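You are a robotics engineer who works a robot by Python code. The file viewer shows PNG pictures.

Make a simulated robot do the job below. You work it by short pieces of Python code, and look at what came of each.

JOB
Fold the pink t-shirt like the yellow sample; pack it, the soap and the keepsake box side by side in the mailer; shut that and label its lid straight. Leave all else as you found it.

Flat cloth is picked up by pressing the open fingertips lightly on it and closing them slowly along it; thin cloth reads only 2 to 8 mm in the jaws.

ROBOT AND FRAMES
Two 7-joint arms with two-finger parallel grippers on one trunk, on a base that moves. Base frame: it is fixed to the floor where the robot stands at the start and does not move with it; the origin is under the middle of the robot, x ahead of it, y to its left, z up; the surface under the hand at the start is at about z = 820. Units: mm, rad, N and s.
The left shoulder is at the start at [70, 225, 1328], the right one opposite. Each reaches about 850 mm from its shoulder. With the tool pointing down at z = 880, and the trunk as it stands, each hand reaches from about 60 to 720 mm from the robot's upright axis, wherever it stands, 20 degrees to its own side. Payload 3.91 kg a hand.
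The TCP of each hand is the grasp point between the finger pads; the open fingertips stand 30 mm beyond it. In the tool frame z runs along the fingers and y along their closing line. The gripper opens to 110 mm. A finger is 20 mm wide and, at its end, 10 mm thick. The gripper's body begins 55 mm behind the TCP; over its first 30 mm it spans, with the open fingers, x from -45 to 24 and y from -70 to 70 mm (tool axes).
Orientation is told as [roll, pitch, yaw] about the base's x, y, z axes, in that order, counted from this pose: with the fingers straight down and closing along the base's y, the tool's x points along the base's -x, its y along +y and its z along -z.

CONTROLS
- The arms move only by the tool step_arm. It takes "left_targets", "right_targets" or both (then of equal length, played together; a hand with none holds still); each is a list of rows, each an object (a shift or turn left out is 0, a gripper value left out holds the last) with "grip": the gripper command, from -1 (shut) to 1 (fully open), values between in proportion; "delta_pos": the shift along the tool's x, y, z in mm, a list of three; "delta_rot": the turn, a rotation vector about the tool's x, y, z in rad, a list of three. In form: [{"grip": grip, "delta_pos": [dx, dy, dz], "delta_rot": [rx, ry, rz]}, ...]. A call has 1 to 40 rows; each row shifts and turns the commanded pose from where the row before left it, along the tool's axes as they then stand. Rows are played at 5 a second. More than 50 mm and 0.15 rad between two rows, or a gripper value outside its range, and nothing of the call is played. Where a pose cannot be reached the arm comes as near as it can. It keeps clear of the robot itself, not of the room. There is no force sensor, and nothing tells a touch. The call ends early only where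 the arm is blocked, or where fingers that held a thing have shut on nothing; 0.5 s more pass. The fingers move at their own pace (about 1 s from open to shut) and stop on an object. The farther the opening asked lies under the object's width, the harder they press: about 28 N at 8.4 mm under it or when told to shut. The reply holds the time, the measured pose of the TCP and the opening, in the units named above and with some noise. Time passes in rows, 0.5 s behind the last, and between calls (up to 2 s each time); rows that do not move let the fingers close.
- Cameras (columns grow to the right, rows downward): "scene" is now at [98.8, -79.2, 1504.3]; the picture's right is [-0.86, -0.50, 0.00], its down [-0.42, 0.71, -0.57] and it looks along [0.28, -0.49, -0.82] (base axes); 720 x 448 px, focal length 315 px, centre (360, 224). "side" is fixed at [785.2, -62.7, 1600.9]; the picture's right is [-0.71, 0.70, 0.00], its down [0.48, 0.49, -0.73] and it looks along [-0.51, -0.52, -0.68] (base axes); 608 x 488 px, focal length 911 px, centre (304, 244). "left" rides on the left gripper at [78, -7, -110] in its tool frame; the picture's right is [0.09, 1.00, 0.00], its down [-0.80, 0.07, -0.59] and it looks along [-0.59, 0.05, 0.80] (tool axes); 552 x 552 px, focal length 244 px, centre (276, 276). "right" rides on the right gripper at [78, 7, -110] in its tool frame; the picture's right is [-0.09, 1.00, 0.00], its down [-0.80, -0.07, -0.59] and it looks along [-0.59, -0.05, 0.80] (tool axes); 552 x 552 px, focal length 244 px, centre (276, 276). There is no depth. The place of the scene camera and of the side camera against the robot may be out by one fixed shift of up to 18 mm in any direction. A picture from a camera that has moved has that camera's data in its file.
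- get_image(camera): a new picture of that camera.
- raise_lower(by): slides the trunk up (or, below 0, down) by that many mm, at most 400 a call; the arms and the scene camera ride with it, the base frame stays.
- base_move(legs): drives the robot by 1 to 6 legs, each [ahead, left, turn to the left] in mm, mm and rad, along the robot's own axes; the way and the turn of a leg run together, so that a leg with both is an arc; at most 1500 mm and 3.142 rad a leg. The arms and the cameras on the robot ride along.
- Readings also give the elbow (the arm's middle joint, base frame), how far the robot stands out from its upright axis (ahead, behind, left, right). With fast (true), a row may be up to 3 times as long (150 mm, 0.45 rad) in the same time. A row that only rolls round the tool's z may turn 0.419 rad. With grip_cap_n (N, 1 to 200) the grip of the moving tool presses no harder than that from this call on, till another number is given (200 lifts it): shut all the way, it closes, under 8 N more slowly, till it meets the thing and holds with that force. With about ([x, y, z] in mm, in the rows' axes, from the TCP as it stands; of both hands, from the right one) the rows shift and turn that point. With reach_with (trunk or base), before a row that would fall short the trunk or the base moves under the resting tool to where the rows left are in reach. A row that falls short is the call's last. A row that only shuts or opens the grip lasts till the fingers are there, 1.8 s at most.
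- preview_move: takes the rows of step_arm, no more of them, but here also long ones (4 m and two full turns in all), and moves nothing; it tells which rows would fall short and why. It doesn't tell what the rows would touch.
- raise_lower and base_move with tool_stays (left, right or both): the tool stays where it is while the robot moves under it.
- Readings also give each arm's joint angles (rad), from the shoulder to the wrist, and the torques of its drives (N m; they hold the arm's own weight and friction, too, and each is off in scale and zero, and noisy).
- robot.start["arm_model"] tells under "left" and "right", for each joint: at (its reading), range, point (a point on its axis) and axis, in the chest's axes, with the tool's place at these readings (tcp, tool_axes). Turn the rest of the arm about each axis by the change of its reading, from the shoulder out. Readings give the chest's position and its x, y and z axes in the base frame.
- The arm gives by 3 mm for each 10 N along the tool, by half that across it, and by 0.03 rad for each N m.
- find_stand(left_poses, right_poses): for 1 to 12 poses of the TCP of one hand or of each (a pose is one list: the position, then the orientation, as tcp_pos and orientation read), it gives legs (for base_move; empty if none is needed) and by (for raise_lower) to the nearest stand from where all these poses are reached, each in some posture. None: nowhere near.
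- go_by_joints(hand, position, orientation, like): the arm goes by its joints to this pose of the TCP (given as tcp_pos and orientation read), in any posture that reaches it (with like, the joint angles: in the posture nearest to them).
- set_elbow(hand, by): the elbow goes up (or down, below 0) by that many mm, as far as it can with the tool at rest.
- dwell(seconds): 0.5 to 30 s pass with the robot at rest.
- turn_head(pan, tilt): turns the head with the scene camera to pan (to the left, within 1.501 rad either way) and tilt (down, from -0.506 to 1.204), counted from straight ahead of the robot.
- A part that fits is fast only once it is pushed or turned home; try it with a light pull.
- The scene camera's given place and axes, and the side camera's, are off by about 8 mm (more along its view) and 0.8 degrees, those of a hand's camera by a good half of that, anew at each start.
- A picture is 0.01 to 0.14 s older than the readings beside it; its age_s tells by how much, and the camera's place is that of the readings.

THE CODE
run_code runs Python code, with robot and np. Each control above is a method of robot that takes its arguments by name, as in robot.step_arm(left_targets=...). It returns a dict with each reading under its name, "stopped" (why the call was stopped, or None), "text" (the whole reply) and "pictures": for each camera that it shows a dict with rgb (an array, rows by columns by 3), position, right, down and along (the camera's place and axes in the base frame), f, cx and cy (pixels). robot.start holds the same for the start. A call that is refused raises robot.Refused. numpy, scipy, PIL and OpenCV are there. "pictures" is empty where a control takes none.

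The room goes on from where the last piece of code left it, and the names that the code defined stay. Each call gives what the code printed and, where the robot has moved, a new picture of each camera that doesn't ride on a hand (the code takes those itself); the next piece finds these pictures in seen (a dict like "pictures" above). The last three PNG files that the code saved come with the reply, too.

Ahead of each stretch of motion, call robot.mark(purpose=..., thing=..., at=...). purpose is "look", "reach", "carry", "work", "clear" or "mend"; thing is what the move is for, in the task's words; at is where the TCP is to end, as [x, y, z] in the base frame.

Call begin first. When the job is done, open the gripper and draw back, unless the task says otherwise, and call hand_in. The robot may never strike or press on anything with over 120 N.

Request:
begin()

```text
The code runs in /workdir/runs/start0.
time: 0.0
left_tcp_pos: [442.5, -25.1, 966.3]
left_orientation: [0.002, 0.002, 0.0]
left_opening: 110.2
left_joint angles: [0.26, -0.122, -0.63, 1.66, 0.154, -1.944, 0.494]
left_joint torques: [10.38, -7.03, 0.13, 8.12, 0.17, -0.13, -0.02]
left_elbow: [162.0, 177.0, 1046.0]
right_tcp_pos: [343.1, -386.2, 1021.0]
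right_orientation: [0.003, 0.003, 0.0]
right_opening: 110.2
right_joint angles: [-0.278, 1.77, 0.012, 2.145, -1.241, 0.017, 2.176]
right_joint torques: [9.52, 12.17, 10.88, -0.35, 0.03, -0.14, -0.13]
right_elbow: [105.0, -519.0, 1380.0]
trunk travel left (down, up): [-823.0, 117.0]
robot x, y, heading: [-1.6, 1.9, 0.001]
stands out: [490.0, 260.0, 280.0, 600.0]
chest position: [3.9, -2.9, 1328.0]
chest axes: [[1.0, 0.0, -0.0029], [0.0, 1.0, 0.0022], [0.0029, -0.0022, 1.0]]
head pan, tilt: [-1.042, 0.965]
at 0 s; pictures: scene, side
```

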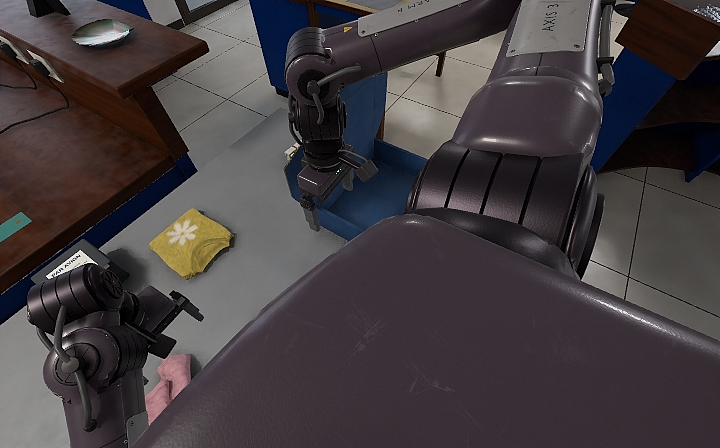

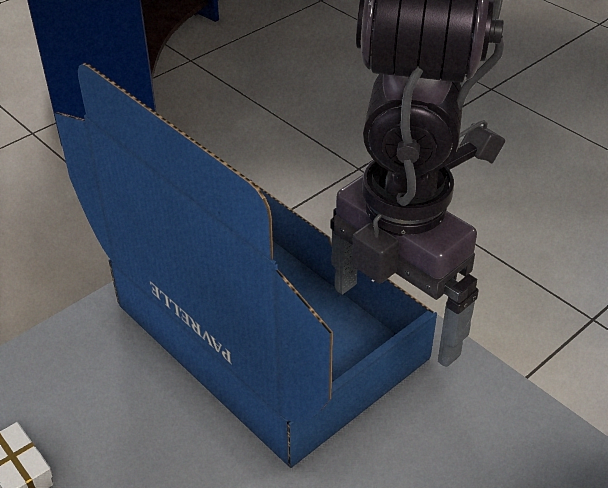

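```python
from PIL import Image
import json
print(robot.start.keys())
print(robot.start['text'] if 'text' in robot.start else '')
print(json.dumps(robot.start['arm_model'], default=lambda o: np.asarray(o).tolist())[:3000])
def save(p,name,scale=1):
    im=Image.fromarray(np.asarray(p['rgb']).astype(np.uint8))
    if scale!=1: im=im.resize((int(im.width*scale),int(im.height*scale)),Image.LANCZOS)
    im.save(name)
L=robot.get_image(camera='left'); R=robot.get_image(camera='right')
print(L.keys(), L['text'])
save(L['pictures']['left'],'l.png',1.6); save(R['pictures']['right'],'r.png',1.6)
for k,v in R['pictures']['right'].items():
    if k!='rgb': print(k,v)
```

```text
dict_keys(['stopped', 'text', 'time', 'left_tcp_pos', 'left_orientation', 'left_opening', 'left_joint angles', 'left_joint torques', 'left_elbow', 'right_tcp_pos', 'right_orientation', 'right_opening', 'right_joint angles', 'right_joint torques', 'right_elbow', 'trunk travel left (down, up)', 'robot x, y, heading', 'stands out', 'chest position', 'chest axes', 'head pan, tilt', 'pictures', 'arm_model'])
time: 0.0
left_tcp_pos: [442.5, -25.1, 966.3]
left_orientation: [0.002, 0.002, 0.0]
left_opening: 110.2
left_joint angles: [0.26, -0.122, -0.63, 1.66, 0.154, -1.944, 0.494]
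left_joint torques: [10.38, -7.03, 0.13, 8.12, 0.17, -0.13, -0.02]
left_elbow: [162.0, 177.0, 1046.0]
right_tcp_pos: [343.1, -386.2, 1021.0]
right_orientation: [0.003, 0.003, 0.0]
right_opening: 110.2
right_joint angles: [-0.278, 1.77, 0.012, 2.145, -1.241, 0.017, 2.176]
right_joint torques: [9.52, 12.17, 10.88, -0.35, 0.03, -0.14, -0.13]
right_elbow: [105.0, -519.0, 1380.0]
trunk travel left (down, up): [-823.0, 117.0]
robot x, y, heading: [-1.6, 1.9, 0.001]
stands out: [490.0, 260.0, 280.0, 600.0]
chest position: [3.9, -2.9, 1328.0]
chest axes: [[1.0, 0.0, -0.0029], [0.0, 1.0, 0.0022], [0.0029, -0.0022, 1.0]]
head pan, tilt: [-1.042, 0.965]
{"left": {"at": [0.25953, -0.12252, -0.63006, 1.66051, 0.15324, -1.9443, 0.49463], "range": [[-1.15192, 2.96706], [-0.40143, 2.56563], [-2.56563, 2.56563], [0.03491, 2.51327], [-1.46608, 1.46608], [-2.00713, 2.00713], [-3.00197, 3.00197]], "point": [[66.1, 157.9, 0.1], [66.1, 227.9, -0.1], [89.3, 216.7, -86.3], [158.6, 178.9, -282.0], [374.7, 12.7, -196.5], [436.0, -20.4, -168.8], [436.2, -20.6, -223.8]], "axis": [[0.0, -1.0, 0.0022], [0.9658, 0.0006, 0.2594], [-0.2575, 0.1243, 0.9583], [-0.5946, -0.8021, -0.0557], [-0.3246, 0.1761, 0.9293], [-0.4754, -0.8798, 0.0007], [-0.0039, 0.0029, 1.0]], "slides": [false, false, false, false, false, false, false], "tcp": [436.8, -20.9, -358.8], "tool_axes": [[-1.0, 0.0008, -0.0039], [0.0008, 1.0, -0.0029], [0.0039, -0.0029, -1.0]]}, "right": {"at": [-0.27733, 1.76907, 0.01257, 2.14518, -1.2418, 0.01728, 2.17695], "range": [[-1.15192, 2.96706], [-0.40143, 2.56563], [-2.56563, 2.56563], [0.03491, 2.51327], [-1.46608, 1.46608], [-2.00713, 2.00713], [-3.00197, 3.00197]], "point": [[66.1, -152.1, 0.7], [66.1, -222.1, 0.9], [70.9, -310.3, 18.1], [101.4, -516.1, 53.2], [335.6, -380.3, -38.1], [336.6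, -381.5, -113.1], [336.7, -381.6, -168.1]], "axis": [[0.0, -1.0, 0.0022], [-0.9626, 0.0006, 0.271], [0.0534, -0.98, 0.1916], [0.2536, 0.1989, 0.9466], [0.5695, -0.8217, 0.0201], [0.8219, 0.5696, 0.0014], [0.0028, -0.0014, -1.0]], "slides": [false, false, false, false, false, false, false], "tcp": [337.1, -381.8, -303.1], "tool_axes": [[-1.0, 0.0001, -0.0028], [0.0001, 1.0, -0.0014], [0.0028, -0.0014, -1.0]]}}
dict_keys(['stopped', 'text', 'taken', 'pictures']) taken
position [ 266.2 -379.4 1131.2]
right [0.0887 0.996  0.0027]
down [ 0.8024 -0.0731  0.5923]
along [ 0.59   -0.0504 -0.8058]
f 244.1
cx 276.0
cy 276.0
age_s 0.024
at 0 s; pictures: l.png, r.png
```

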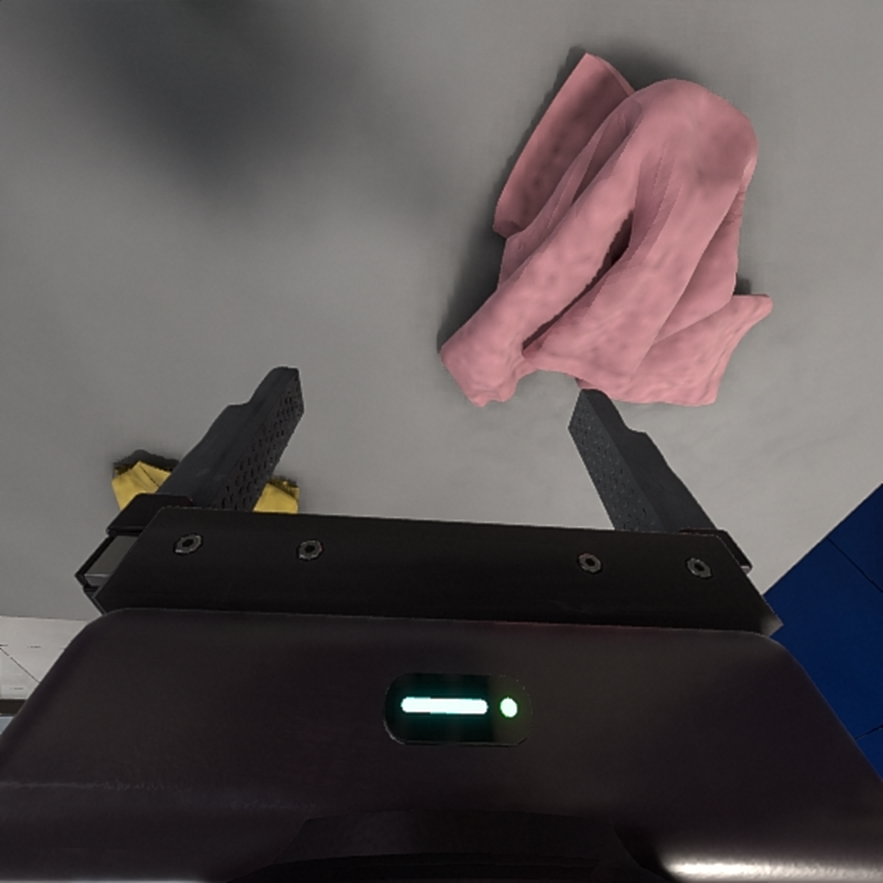

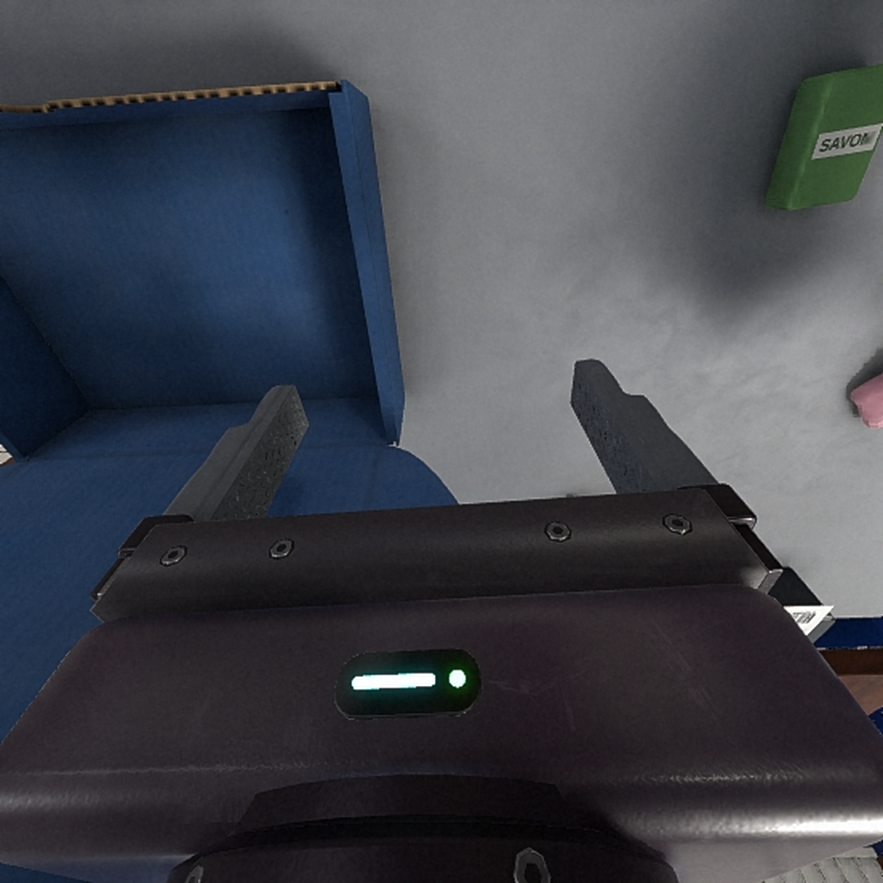

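```python
import pickle
PICS={}
PICS['l0']=L['pictures']['left']; PICS['r0']=R['pictures']['right']
PICS['s0']=robot.start['pictures']['scene']; PICS['side0']=robot.start['pictures']['side']
robot.mark(purpose='look',thing='the table with shirt, sample, soap and label',at=[442,-25,966])
r=robot.turn_head(pan=0.0,tilt=1.0)
print(r['text'])
p=robot.get_image(camera='scene')['pictures']['scene']; PICS['s1']=p
for k,v in p.items():
    if k!='rgb': print(k,v)
save(p,'s.png',2)
```

```text
time: 1.7
left_tcp_pos: [442.7, -25.3, 966.4]
left_orientation: [0.002, 0.003, 0.0]
left_opening: 110.2
left_joint angles: [0.262, -0.124, -0.63, 1.658, 0.154, -1.946, 0.496]
left_joint torques: [10.27, -7.05, 0.03, 8.05, 0.15, -0.11, -0.06]
left_elbow: [162.0, 176.0, 1046.0]
right_tcp_pos: [343.7, -386.6, 1020.9]
right_orientation: [0.003, 0.003, 0.0]
right_opening: 110.2
right_joint angles: [-0.283, 1.77, 0.017, 2.142, -1.241, 0.019, 2.175]
right_joint torques: [9.36, 12.02, 10.67, -0.04, 0.0, -0.13, -0.11]
right_elbow: [106.0, -519.0, 1380.0]
trunk travel left (down, up): [-823.0, 117.0]
robot x, y, heading: [-1.6, 1.9, 0.001]
stands out: [490.0, 260.0, 280.0, 600.0]
chest position: [4.0, -2.8, 1328.0]
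chest axes: [[1.0, 0.0, -0.003], [0.0, 1.0, 0.0021], [0.003, -0.0021, 1.0]]
head pan, tilt: [-0.002, 1.0]
position [ 139.6   -3.3 1501.4]
right [-0.0016 -1.     -0.0021]
down [-0.8429  0.0025 -0.5381]
along [ 0.5381  0.0009 -0.8429]
f 315.1
cx 360.0
cy 224.0
age_s 0.038
at 2 s; pictures: scene, side, s.png
```

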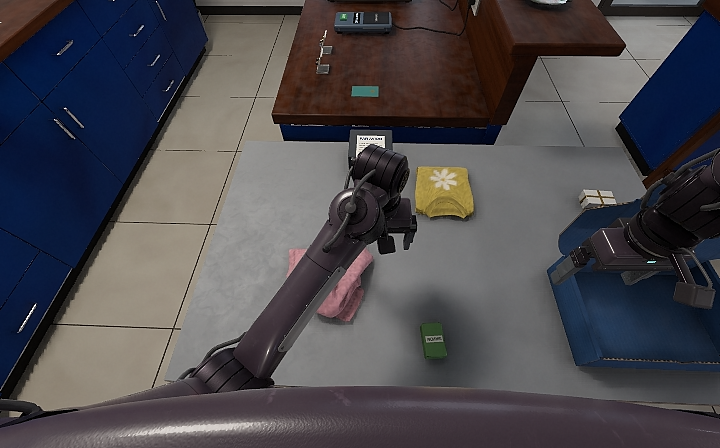

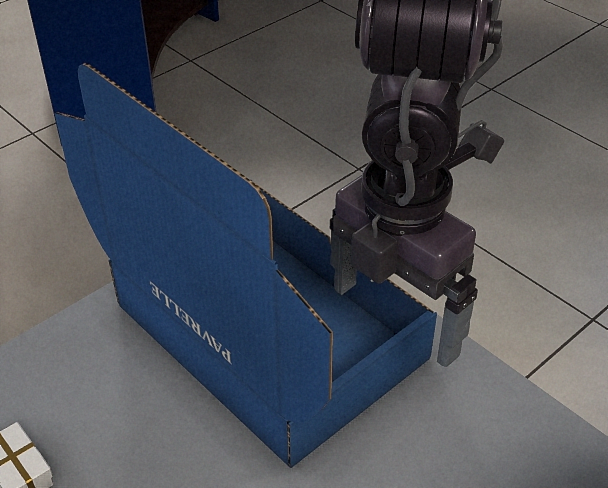

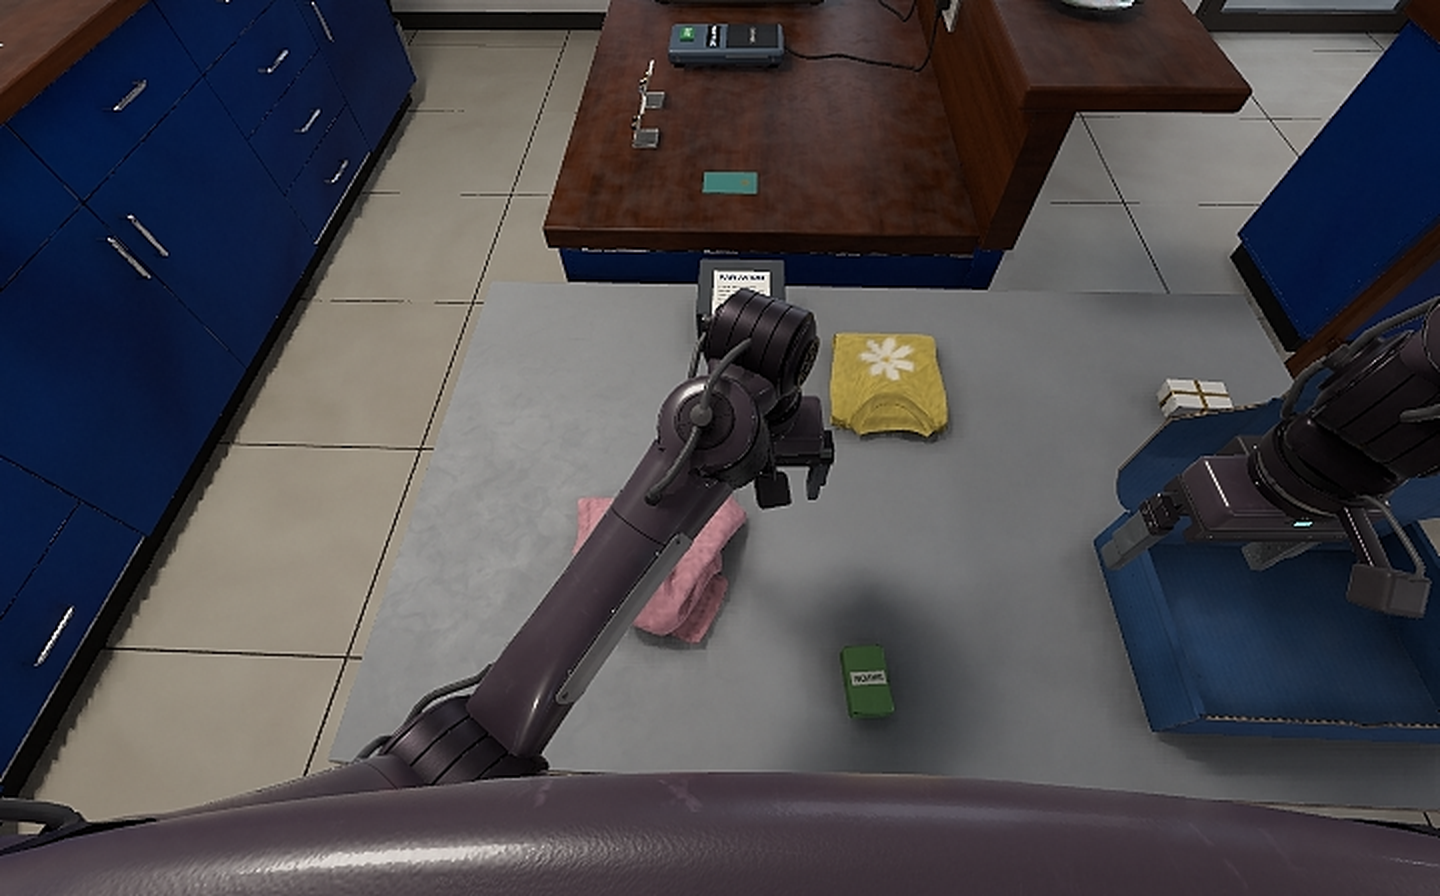

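```python
import cv2
from scipy.spatial.transform import Rotation as Rot
def cam(p):
    return np.array(p['position'],float),np.array(p['right'],float),np.array(p['down'],float),np.array(p['along'],float),float(p['f']),float(p['cx']),float(p['cy'])
def ray(p,u,v):
    o,r,d,a,f,cx,cy=cam(p); w=a+r*(u-cx)/f+d*(v-cy)/f
    return o,w/np.linalg.norm(w)
def onz(p,u,v,z=820):
    o,w=ray(p,u,v); return o+w*(z-o[2])/w[2]
def proj(p,X):
    o,r,d,a,f,cx,cy=cam(p); X=np.asarray(X,float)-o
    zz=X@a
    return np.stack([cx+f*(X@r)/zz, cy+f*(X@d)/zz],-1)
def tri(*obs):
    A=np.zeros((3,3));b=np.zeros(3);rs=[]
    for p,u,v in obs:
        o,w=ray(p,u,v);M=np.eye(3)-np.outer(w,w);A+=M;b+=M@o;rs.append((o,w))
    X=np.linalg.solve(A,b)
    return X,[float(np.linalg.norm(np.cross(X-o,w))) for o,w in rs]
def ortho(p,x0,x1,y0,y1,z=820,s=1.5,name=None,grid=50,marks=()):
    # picture up = +x, picture left = +y
    H=int((x1-x0)*s);W=int((y1-y0)*s)
    xs=x1-(np.arange(H)+.5)/s; ys=y1-(np.arange(W)+.5)/s
    X,Y=np.meshgrid(xs,ys,indexing='ij')
    P=np.stack([X,Y,np.full_like(X,z)],-1)
    uv=proj(p,P).astype(np.float32)
    o,r,d,a,f,cx,cy=cam(p)
    bad=((P-o)@a)<=1
    uv[bad]=-10
    im=cv2.remap(np.asarray(p['rgb']).astype(np.uint8),uv[...,0]-.5,uv[...,1]-.5,cv2.INTER_CUBIC)
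    im=np.ascontiguousarray(im)
    if grid:
        ov=im.copy()
        for x in range(int(np.ceil(x0/grid))*grid,int(x1)+1,grid):
            v=int((x1-x)*s); cv2.line(ov,(0,v),(W,v),(0,255,255),1)
        for y in range(int(np.ceil(y0/grid))*grid,int(y1)+1,grid):
            u=int((y1-y)*s); cv2.line(ov,(u,0),(u,H),(0,255,255),1)
        im=cv2.addWeighted(ov,.3,im,.7,0)
        for x in range(int(np.ceil(x0/grid))*grid,int(x1)+1,grid):
            v=int((x1-x)*s); cv2.putText(im,str(x),(2,v-2),cv2.FONT_HERSHEY_SIMPLEX,.4,(255,255,0),1)
        for y in range(int(np.ceil(y0/grid))*grid,int(y1)+1,grid):
            u=int((y1-y)*s); cv2.putText(im,str(y),(u+2,12),cv2.FONT_HERSHEY_SIMPLEX,.4,(255,255,0),1)
    for m in marks:
        cv2.circle(im,(int((y1-m[1])*s),int((x1-m[0])*s)),4,(255,0,0),1)
    if name: Image.fromarray(im).save(name)
    return im
def crop(p,u0,v0,u1,v1,s,name,gain=1.0,step=20):
    a=np.asarray(p['rgb']).astype(float)[v0:v1,u0:u1]
    a=255*(a/255)**(1/gain)
    im=cv2.resize(a.clip(0,255).astype(np.uint8),None,fx=s,fy=s,interpolation=cv2.INTER_CUBIC)
    if step:
        for u in range(int(np.ceil(u0/step))*step,u1,step):
            x=int((u-u0)*s); cv2.line(im,(x,0),(x,8),(255,255,0),1); cv2.putText(im,str(u),(x+2,18),cv2.FONT_HERSHEY_SIMPLEX,.4,(255,255,0),1)
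        for v in range(int(np.ceil(v0/step))*step,v1,step):
            y=int((v-v0)*s); cv2.line(im,(0,y),(8,y),(255,255,0),1); cv2.putText(im,str(v),(10,y+4),cv2.FONT_HERSHEY_SIMPLEX,.4,(255,255,0),1)
    if name: Image.fromarray(im).save(name)
    return im
ortho(PICS['s1'],150,900,-850,500,820,1.0,'o1.png')
crop(PICS['s1'],400,150,490,235,10,'c1.png',step=10)
ortho(PICS['l0'],250,550,-120,250,820,2.5,'o2.png')
```

```text
at 2 s; pictures: o1.png, c1.png, o2.png
```

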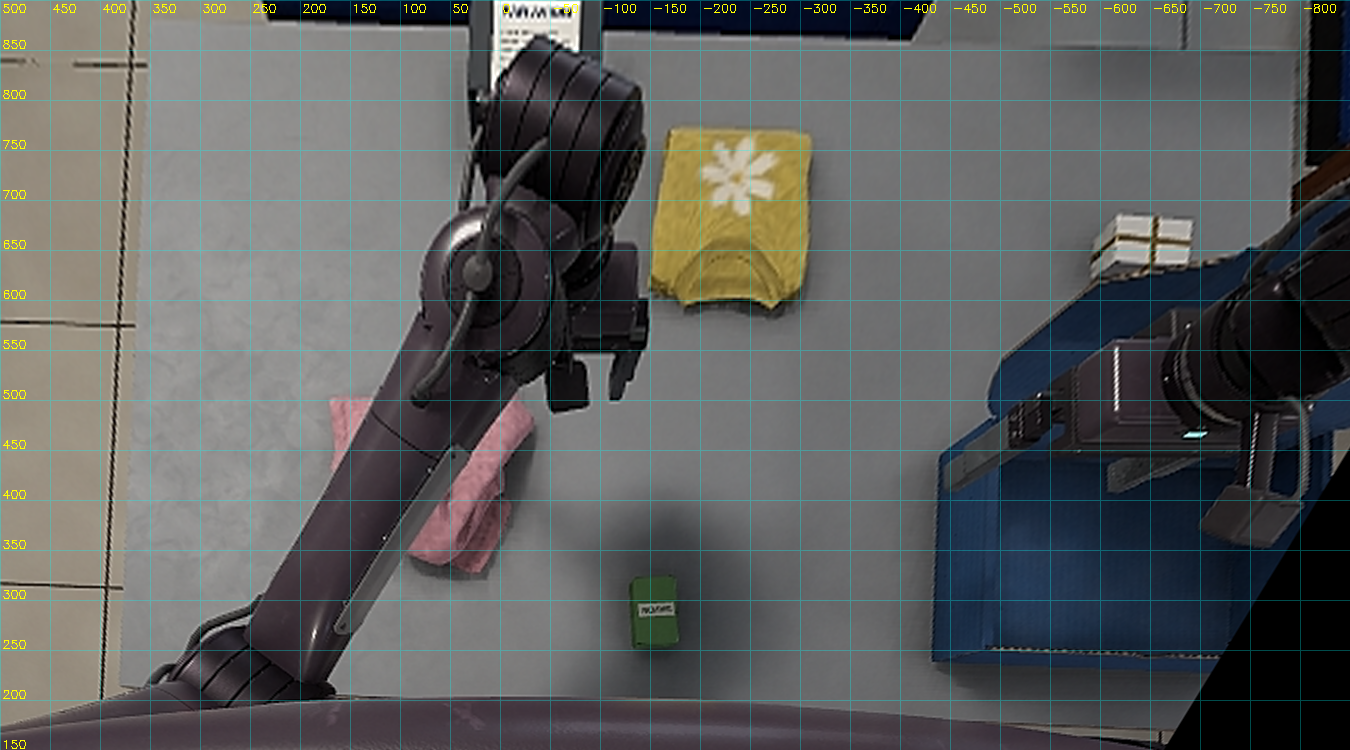

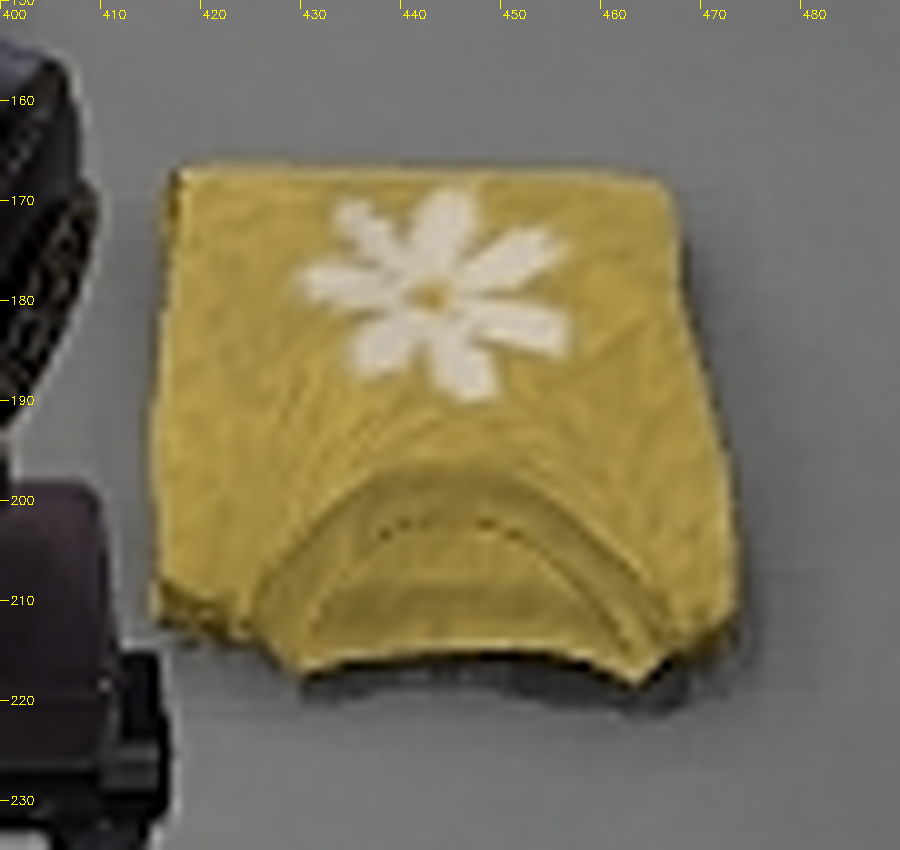

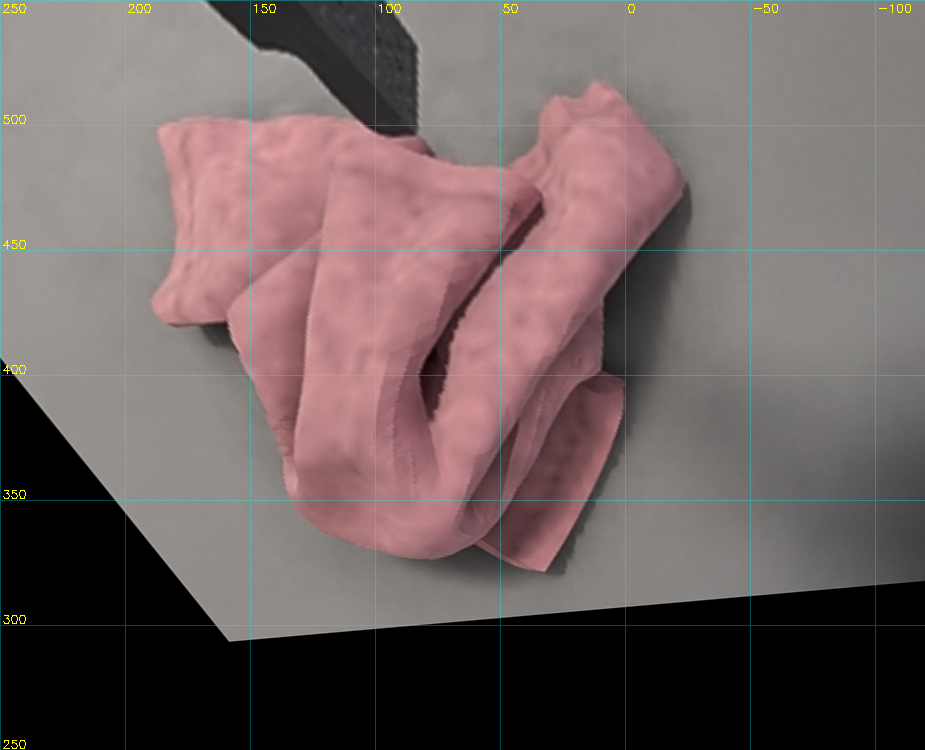

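```python
crop(PICS['l0'],260,20,500,270,4.2,'c1.png',step=20)
crop(PICS['side0'],0,40,470,488,2.2,'c2.png',gain=1.6,step=20)
crop(PICS['s0'],0,120,420,448,3,'c3.png',gain=1.4,step=20)
```

```text
at 2 s; pictures: c1.png, c2.png, c3.png
```

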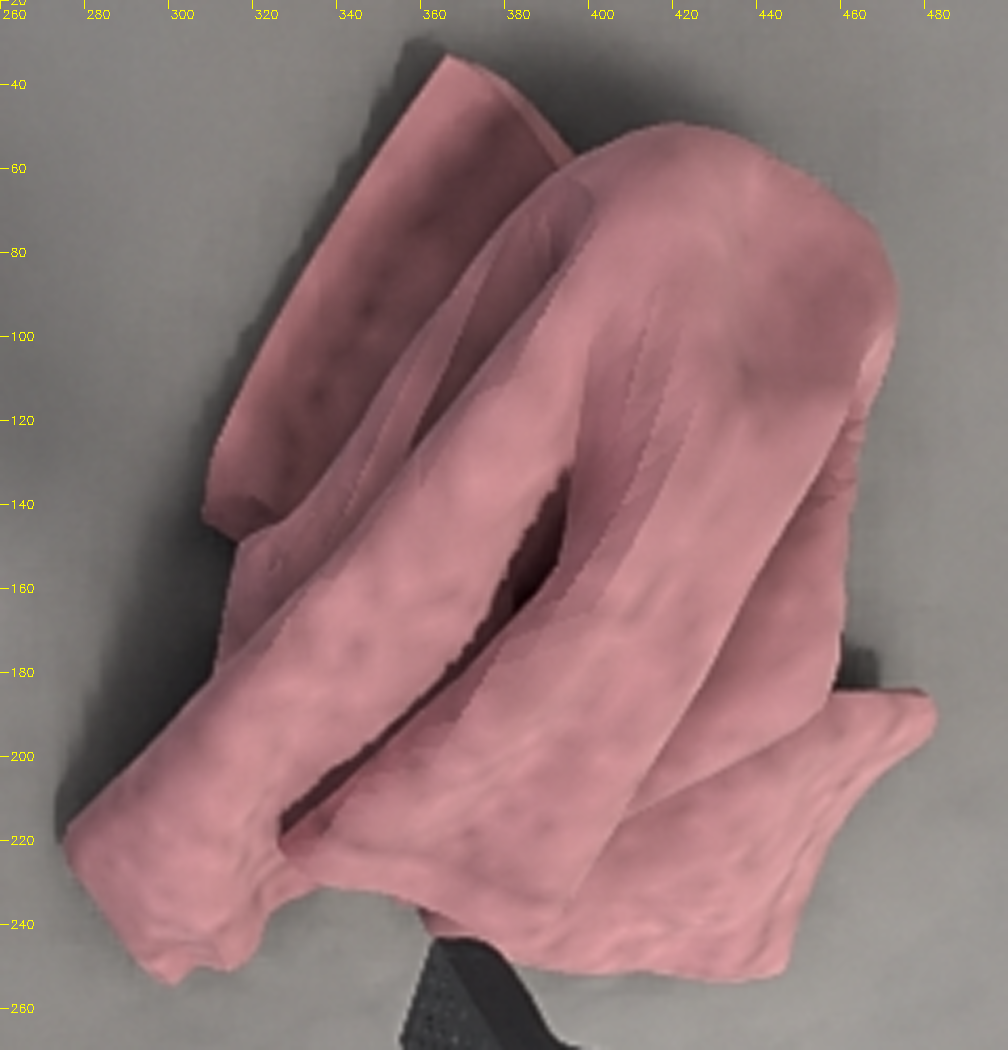

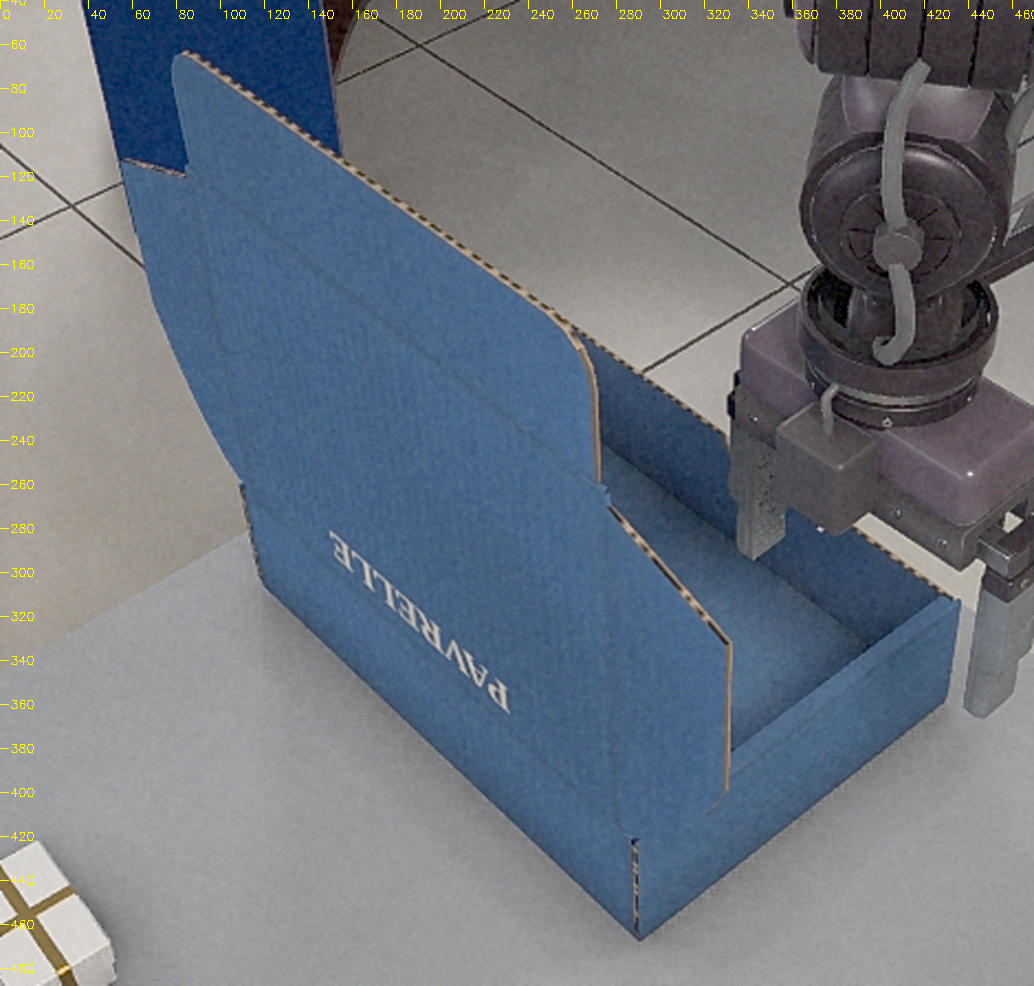

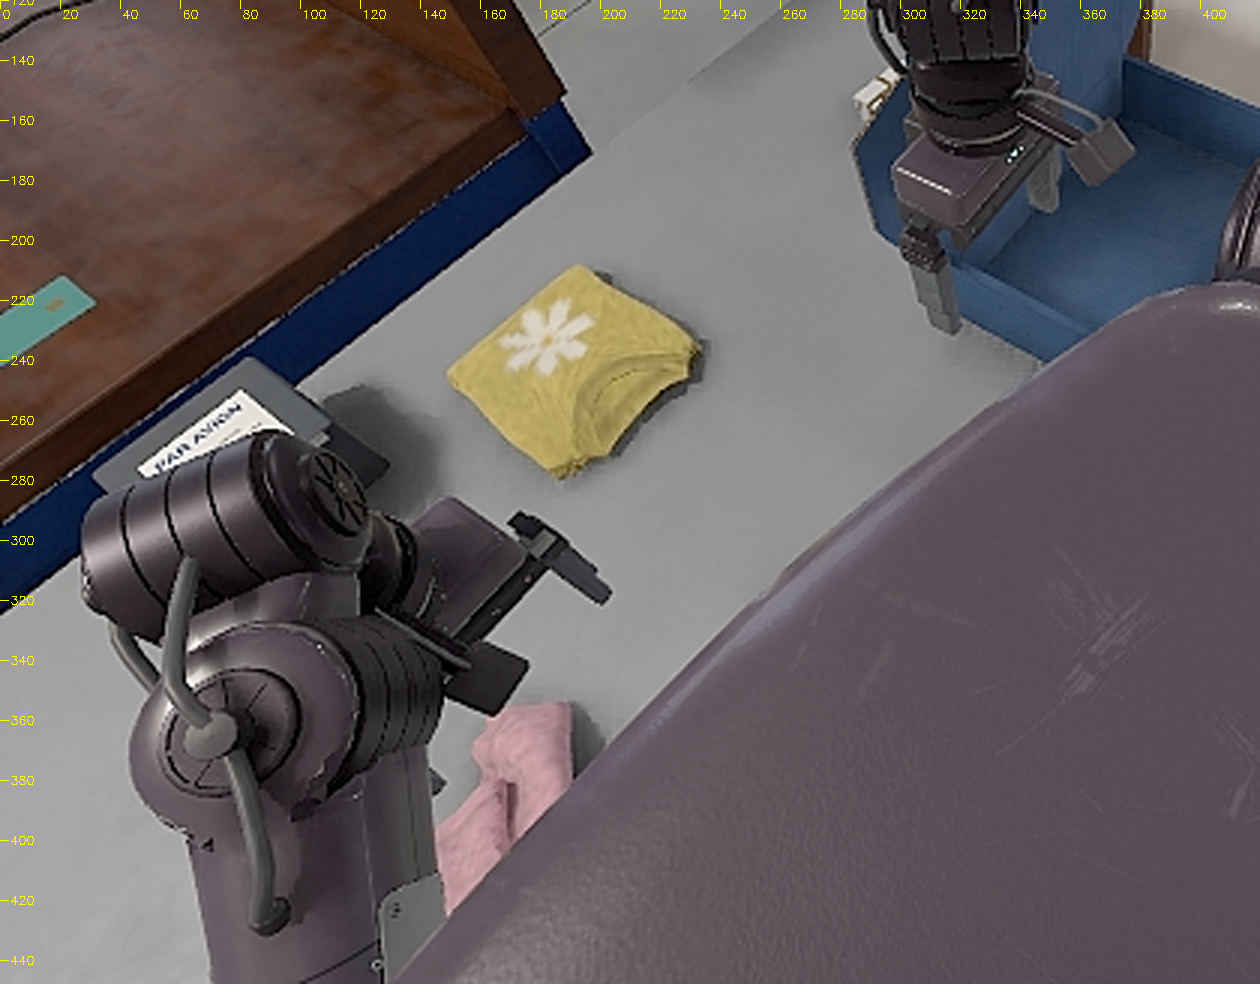

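```python
from scipy.spatial.transform import Slerp
R0=np.diag([-1.,1.,-1.])
def RM(roll=0,pitch=0,yaw=0): return Rot.from_euler('xyz',[roll,pitch,yaw]).as_matrix()@R0
def rpy(Rm): return Rot.from_matrix(Rm@R0.T).as_euler('xyz')
def RZY(z,y):
    z=np.array(z,float);z/=np.linalg.norm(z);y=np.array(y,float);y-=z*(y@z);y/=np.linalg.norm(y)
    return np.stack([np.cross(y,z),y,z],1)
ST={'r':r}
CMD={}
GR={'left':1.0,'right':1.0}
def meas(h,r=None):
    r=r or ST['r']; return np.array(r[h+'_tcp_pos'],float),RM(*r[h+'_orientation'])
def sync(*hs):
    for h in hs or ('left','right'): CMD[h]=meas(h)
sync()
def g_of(mm): return float(np.clip(mm/55.-1,-1,1))
def show(r=None):
    r=r or ST['r']
    print('t',r['time'],'stopped',r['stopped'],'| base',r['robot x, y, heading'],'chest z',r['chest position'][2])
    for h in('left','right'):
        p,Rm=meas(h,r)
        print(h,p,r[h+'_orientation'],'open',r[h+'_opening'],'err',np.round(p-CMD[h][0],1),'elbow',r[h+'_elbow'],'q',np.round(r[h+'_joint angles'],2).tolist())
def dense(h,wps,smooth=25):
    """wps: list of (pos,R or None,opening mm or None); returns dense path with rounded corners"""
    P=[CMD[h][0]];Rs=[CMD[h][1]];G=[GR[h]]
    for w in wps:
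        w=list(w)+[None]*(3-len(w))
        P.append(P[-1] if w[0] is None else np.array(w[0],float)); Rs.append(Rs[-1] if w[1] is None else w[1]); G.append(G[-1] if w[2] is None else g_of(w[2]))
    P=np.array(P)
    seg=[max(np.linalg.norm(P[i+1]-P[i]),np.linalg.norm(Rot.from_matrix(Rs[i].T@Rs[i+1]).as_rotvec())*50/0.15,1e-3) for i in range(len(P)-1)]
    return P,Rs,np.array(G),np.array(seg)
def sample(P,Rs,G,seg,n,smooth,ease=True):
    S=np.r_[0,np.cumsum(seg)];T=S[-1]
    sl=Slerp(S,Rot.from_matrix(np.array(Rs)))
    t=np.arange(1,n+1)/n
    if ease and n>=4:
        v=np.ones(n); v[0]=v[-1]=.5
        if n>=8: v[0]=v[-1]=.35; v[1]=v[-2]=.75
        t=np.cumsum(v)/v.sum()
    out=[]
    for s in t*T:
        s=min(s,T); w=min(smooth,s,T-s)
        ss=np.clip(s+np.linspace(-w,w,11),0,T)
        p=np.array([np.interp(ss,S,P[:,k]).mean() for k in range(3)])
        out.append((p,sl(ss).mean().as_matrix(),float(np.interp(s,S,G))))
    return out
def torows(h,poses):
    p0,Rp=CMD[h];rows=[]
    for p,Rm,g in poses:
        rows.append({'grip':float(np.clip(g,-1,1)),'delta_pos':[float(x) for x in Rp.T@(p-p0)],'delta_rot':[float(x) for x in Rot.from_matrix(Rp.T@Rm).as_rotvec()]})
        p0,Rp=p,Rm
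    return rows
def plan(left=None,right=None,v=40,smooth=25,n=None,ease=True):
    D={h:dense(h,w) for h,w in(('left',left),('right',right)) if w}
    if len(D)==2 and len(left)==len(right):
        seg=np.maximum(D['left'][3],D['right'][3]); D={h:D[h][:3]+(seg,) for h in D}
    T=max(d[3].sum() for d in D.values())
    if n is None:
        n=max(1,int(np.ceil(T/v)))
        if ease and n>=3: n+=2 if n>=6 else 1
    return {h:sample(*D[h],n,smooth,ease) for h in D}
def play(PL,**kw):
    n=len(next(iter(PL.values())))
    for i in range(0,n,40):
        a={h+'_targets':torows(h,PL[h][i:i+40]) for h in PL}
        r=robot.step_arm(**a,**kw); ST['r']=r
        for h in PL:
            p,Rm,g=PL[h][min(i+40,n)-1]; CMD[h]=(p,Rm); GR[h]=g
        if r['stopped']:
            print('STOPPED',r['stopped']); print(r['text'][:600]); show(); sync(*PL.keys()); return r
    return r
def prev(PL):
    n=len(next(iter(PL.values())))
    idx=np.unique(np.linspace(0,n-1,min(n,40)).round().astype(int))
    r=robot.preview_move(**{h+'_targets':torows(h,[PL[h][i] for i in idx]) for h in PL}); print(n,'rows:',r['text']); return r
def go(left=None,right=None,v=40,smooth=25,n=None,ease=True,**kw):
    r=play(plan(left,right,v,smooth,n,ease),**kw); show(); return r
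def pic(c,key=None):
    p=robot.get_image(camera=c)['pictures'][c]
    if key: PICS[key]=p
    return p
prev(plan(left=[((440,150,1010),RM(),70)]))
print(robot.find_stand(left_poses=[[450,175,1350,0,0,0]])['text'])
print(robot.find_stand(left_poses=[[450,175,1350,0,-1.2,0]])['text'])
```

```text
6 rows: left hand would fall short: row 1, 2, 3, 4, 5, 6 (row 1: the arm would meet the robot's body; short by 9.0 mm and 0.0 rad; another posture of the arm reaches the last pose; with reach_with the robot looks for a place from which the rows are in reach)
legs: []
by: 0.0
legs: []
by: -100.0
at 2 s; pictures: scene, side
```

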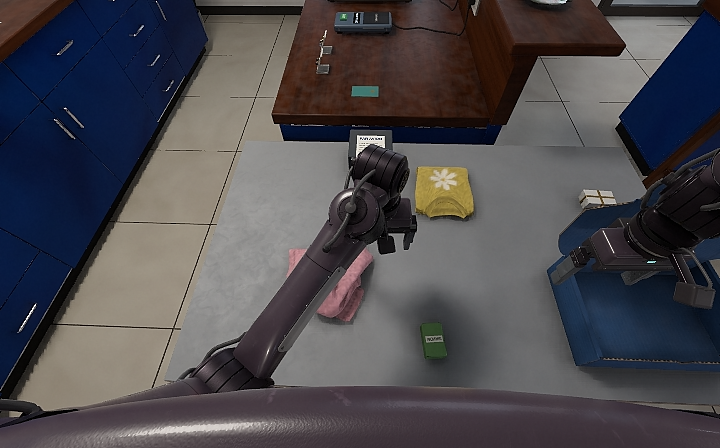

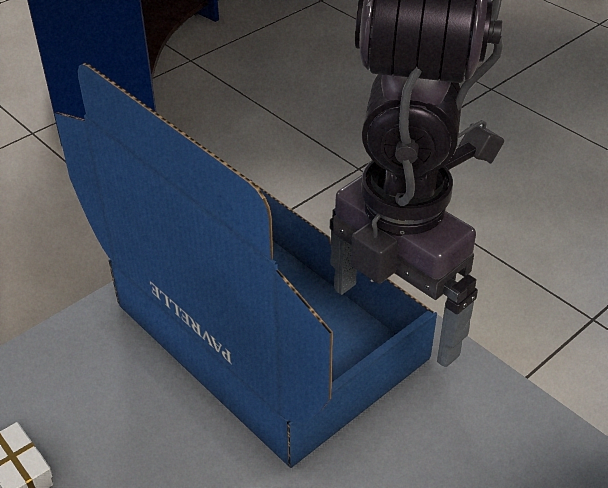

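```python
from scipy.optimize import least_squares
AM=robot.start['arm_model']
def chest(r=None):
    r=r or ST['r']; return np.array(r['chest position'],float),np.array(r['chest axes'],float).T
def fk(h,q,ch=None):
    m=AM[h];Rm=np.eye(3);t=np.zeros(3);pts=[]
    for i in range(7):
        a=np.array(m['axis'][i]);a=a/np.linalg.norm(a);p=np.array(m['point'][i])
        pts.append(Rm@p+t)
        Ri=Rot.from_rotvec(a*(q[i]-m['at'][i])).as_matrix()
        t=t+Rm@(p-Ri@p);Rm=Rm@Ri
    c,C=ch or chest()
    return c+C@(Rm@np.array(m['tcp'])+t),C@Rm@np.array(m['tool_axes']).T,np.array([c+C@x for x in pts])
def ik(h,p,Rm,q0,ch=None,wm=0.3):
    rg=np.array(AM[h]['range']);mid=rg.mean(1);half=(rg[:,1]-rg[:,0])/2
    def f(q):
        pp,RR,_=fk(h,q,ch)
        return np.r_[pp-p,200*Rot.from_matrix(RR.T@Rm).as_rotvec(),wm*((q-mid)/half)**3*3,0.3*(q-q0)]
    s=least_squares(f,np.clip(q0,rg[:,0]+.02,rg[:,1]-.02),bounds=(rg[:,0]+.01,rg[:,1]-.01))
    return s.x,np.linalg.norm(s.fun[:6])
for h in('left','right'):
    print(fk(h,ST['r'][h+'_joint angles']))
rng=np.random.default_rng(0)
for h,pp in(('left',(440,150,1000)),):
    rg=np.array(AM[h]['range'])
    for k in range(12):
        q,e=ik(h,np.array(pp),RM(),rng.uniform(rg[:,0],rg[:,1]))
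        if e<2: print(h,q.round(2),round(e,2),fk(h,q)[2][3].round())
```

```text
(array([440.11883401, -23.27408244, 968.2577951 ]), array([[-1.00001179e+00, -1.10239165e-03, -2.78070226e-04],
       [-1.08472900e-03,  1.00000611e+00, -1.89135797e-04],
       [ 2.80595939e-04, -1.91950361e-04, -1.00001846e+00]]), array([[  70.1003    ,  155.09979   , 1328.23329   ],
       [  70.09981362,  225.10021   , 1328.1802898 ],
       [  93.25005041,  213.94909841, 1241.95994673],
       [ 162.43318519,  176.25464714, 1046.19672671],
       [ 378.72108771,    9.83133915, 1130.78879745],
       [ 440.11281963,  -23.2892781 , 1158.26141043],
       [ 440.0830469 ,  -23.34018812, 1103.26034601]]))
(array([ 340.57828613, -384.47405575, 1022.86952976]), array([[-1.00000768e+00,  4.48973665e-05, -1.21838614e-03],
       [ 5.37747521e-05,  1.00000258e+00,  1.10215686e-03],
       [ 1.21858070e-03,  1.10181594e-03, -1.00001026e+00]]), array([[  70.1021    , -154.90147   , 1328.18229   ],
       [  70.10296082, -224.90189   , 1328.23528848],
       [  75.07374429, -313.12153325, 1345.28667624],
       [ 105.95078894, -518.93896098, 1379.95634792],
       [ 340.07200215, -383.52956201, 1287.87589062],
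       [ 340.84182246, -384.64956923, 1212.87143461],
       [ 340.7207678 , -384.61184811, 1157.87103017]]))
left [ 1.8   0.62 -2.08  1.88 -1.16  0.07  2.8 ] 0.01 [ 320.  384. 1377.]
left [ 1.69  0.66 -1.93  1.86 -1.27  0.01  2.76] 0.01 [ 318.  394. 1351.]
at 2 s; pictures: none, as the robot has not moved
```

```python
def ik_fix(h,p,Rm,q0,j,val,ch=None):
    rg=np.array(AM[h]['range']).copy(); rg[6]=[-7,7]
    idx=[i for i in range(7) if i!=j]
    def full(x):
        q=np.zeros(7);q[idx]=x;q[j]=val;return q
    def f(x):
        pp,RR,_=fk(h,full(x),ch)
        return np.r_[pp-p,200*Rot.from_matrix(RR.T@Rm).as_rotvec()]
    s=least_squares(f,np.clip(q0,rg[:,0]+.02,rg[:,1]-.02)[idx],bounds=(rg[idx,0],rg[idx,1]),max_nfev=60)
    return full(s.x),np.linalg.norm(s.fun)
def family(h,p,Rm,ch=None,vals=np.arange(-2,2.01,.4)):
    rg=np.array(AM[h]['range']);out=[]
    for val in vals:
        found=[]
        for k in range(5):
            q,e=ik_fix(h,np.array(p,float),Rm,rng.uniform(rg[:,0],rg[:,1]),5,val,ch)
            q[6]=(q[6]+np.pi)%(2*np.pi)-np.pi
            if e<1 and not any(np.abs(q-f).max()<.05 for f in found):
                found.append(q); print(h,q.round(2),fk(h,q,ch)[2][3].round())
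        out+=found
    return out
family('left',(450,170,860),RM());print()
family('left',(450,170,1200),RM());print()
family('right',(450,-50,860),RM());
```

```text
left [ 1.04  0.66 -1.49  1.51 -1.28 -0.4   2.35] [ 286.  392. 1202.]
left [ 1.6   0.47 -2.35  1.61 -0.8  -0.    2.7 ] [ 345.  347. 1323.]


right [ 1.1   0.32 -1.58  1.35 -1.31 -0.4   2.55] [ 329. -300. 1195.]
right [ 1.5   0.19 -2.19  1.45 -0.93 -0.    2.86] [ 366. -264. 1294.]
at 2 s; pictures: none, as the robot has not moved
```

```python
def family(h,p,Rm,ch=None,vals=np.arange(-2.4,2.41,.4),j=2,tries=5):
    rg=np.array(AM[h]['range']);out=[]
    for val in vals:
        found=[]
        for k in range(tries):
            q,e=ik_fix(h,np.array(p,float),Rm,rng.uniform(rg[:,0],rg[:,1]),j,val,ch)
            q[6]=(q[6]+np.pi)%(2*np.pi)-np.pi
            if e<1 and not any(np.abs(q-f).max()<.05 for f in found):
                found.append(q); print(h,q.round(2),fk(h,q,ch)[2][3].round())
        out+=found
    return out
family('left',(450,170,860),RM());print()
family('left',(450,170,1200),RM());print()
family('left',(450,170,1200),RM(pitch=-0.8));print()
family('right',(450,-50,860),RM());
```

```text
left [ 1.63  0.44 -2.4   1.62 -0.77  0.02  2.73] [ 348.  341. 1330.]
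left [ 1.38  0.6  -2.    1.57 -1.03 -0.16  2.53] [ 322.  379. 1271.]
left [ 1.11  0.66 -1.6   1.53 -1.23 -0.35  2.39] [ 294.  392. 1216.]
left [ 0.84  0.63 -1.2   1.48 -1.4  -0.56  2.26] [ 264.  386. 1165.]
left [ 0.11  0.08 -0.4   1.59  0.92 -1.72 -0.53] [ 122.  242. 1032.]

left [ 2.57  0.5  -2.4   1.95 -1.04  0.69  2.84] [ 229.  358. 1546.]
left [ 2.26  0.66 -2.    1.89 -1.43  0.51  2.71] [ 266.  396. 1480.]

left [ 2.68  0.68 -2.4   2.48 -0.97 -0.32 -3.11] [ 192.  403. 1538.]
left [ 2.3   0.88 -2.    2.46 -1.29 -0.4   3.11] [ 228.  445. 1459.]
left [ 0.23  0.41 -0.4   2.51  0.37 -1.85  0.2 ] [ 153.  336. 1061.]
left [ 0.12 -0.24 -0.    2.5  -0.68 -1.87  0.51] [ 125.  154. 1041.]
left [-0.52  2.42  0.8   2.48 -1.03 -0.33 -3.12] [ 198.  413. 1525.]
left [-0.89  2.25  1.2   2.46 -1.33 -0.41  3.1 ] [ 232.  448. 1449.]

right [ 1.62  0.08 -2.4   1.48 -0.75  0.12  3.  ] [ 371. -235. 1329.]
right [ 1.37  0.25 -2.    1.42 -1.07 -0.12  2.75] [ 358. -282. 1263.]
right [ 1.11  0.32 -1.6   1.35 -1.3  -0.38  2.56] [ 331. -300. 1199.]
right [ 0.11 -0.06 -0.4   1.54 -0.11 -1.67  0.51] [ 122. -199. 1033.]
at 2 s; pictures: none, as the robot has not moved
```

```python
def gbj(h,p,Rm,like):
    r=robot.go_by_joints(hand=h,position=[float(x) for x in p],orientation=[float(x) for x in rpy(Rm)],like=[float(x) for x in like]); ST['r']=r
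    if r['stopped']: print(r['text']); sync(h)
    else: CMD[h]=(np.array(p,float),Rm)
    show(); return r
YL=RM(yaw=-np.pi/2); YR=RM(yaw=np.pi/2)
q,e=ik_fix('left',np.array([450,175,1000.]),YL,np.array([1.6,.7,-2,1.8,-1.1,0,1.0]),2,-2.0); print(q,e)
robot.mark(purpose='reach',thing='pink t-shirt',at=[450,175,1000])
gbj('left',(450,175,1000),YL,q)
p=pic('left','l1'); save(p,'l.png',1.8)
p=pic('scene','s2'); crop(p,260,220,400,340,7,'c1.png')
ortho(PICS['l1'],250,600,-120,250,820,2.5,'o2.png')
```

```text
[ 1.73708135  0.70222938 -2.          1.8421225  -1.22835724  0.03760255
  1.11888818] 1.9092274738454258e-13
t 5.7 stopped None | base [-1.6, 1.9, 0.001] chest z 1326.4
left [450.1 175.2 999.8] [0.004, 0.002, -1.569] open 110.2 err [ 0.1  0.2 -0.2] elbow [305.0, 410.0, 1351.0] q [1.7, 0.73, -1.95, 1.86, -1.26, 0.01, 1.12]
right [ 343.6 -385.7 1020.6] [0.003, 0.005, 0.0] open 110.2 err [-0.1  0.9 -0.3] elbow [104.0, -520.0, 1376.1] q [-0.26, 1.76, 0.01, 2.14, -1.25, 0.02, 2.17]
at 6 s; pictures: scene, side, l.png, c1.png, o2.png
```

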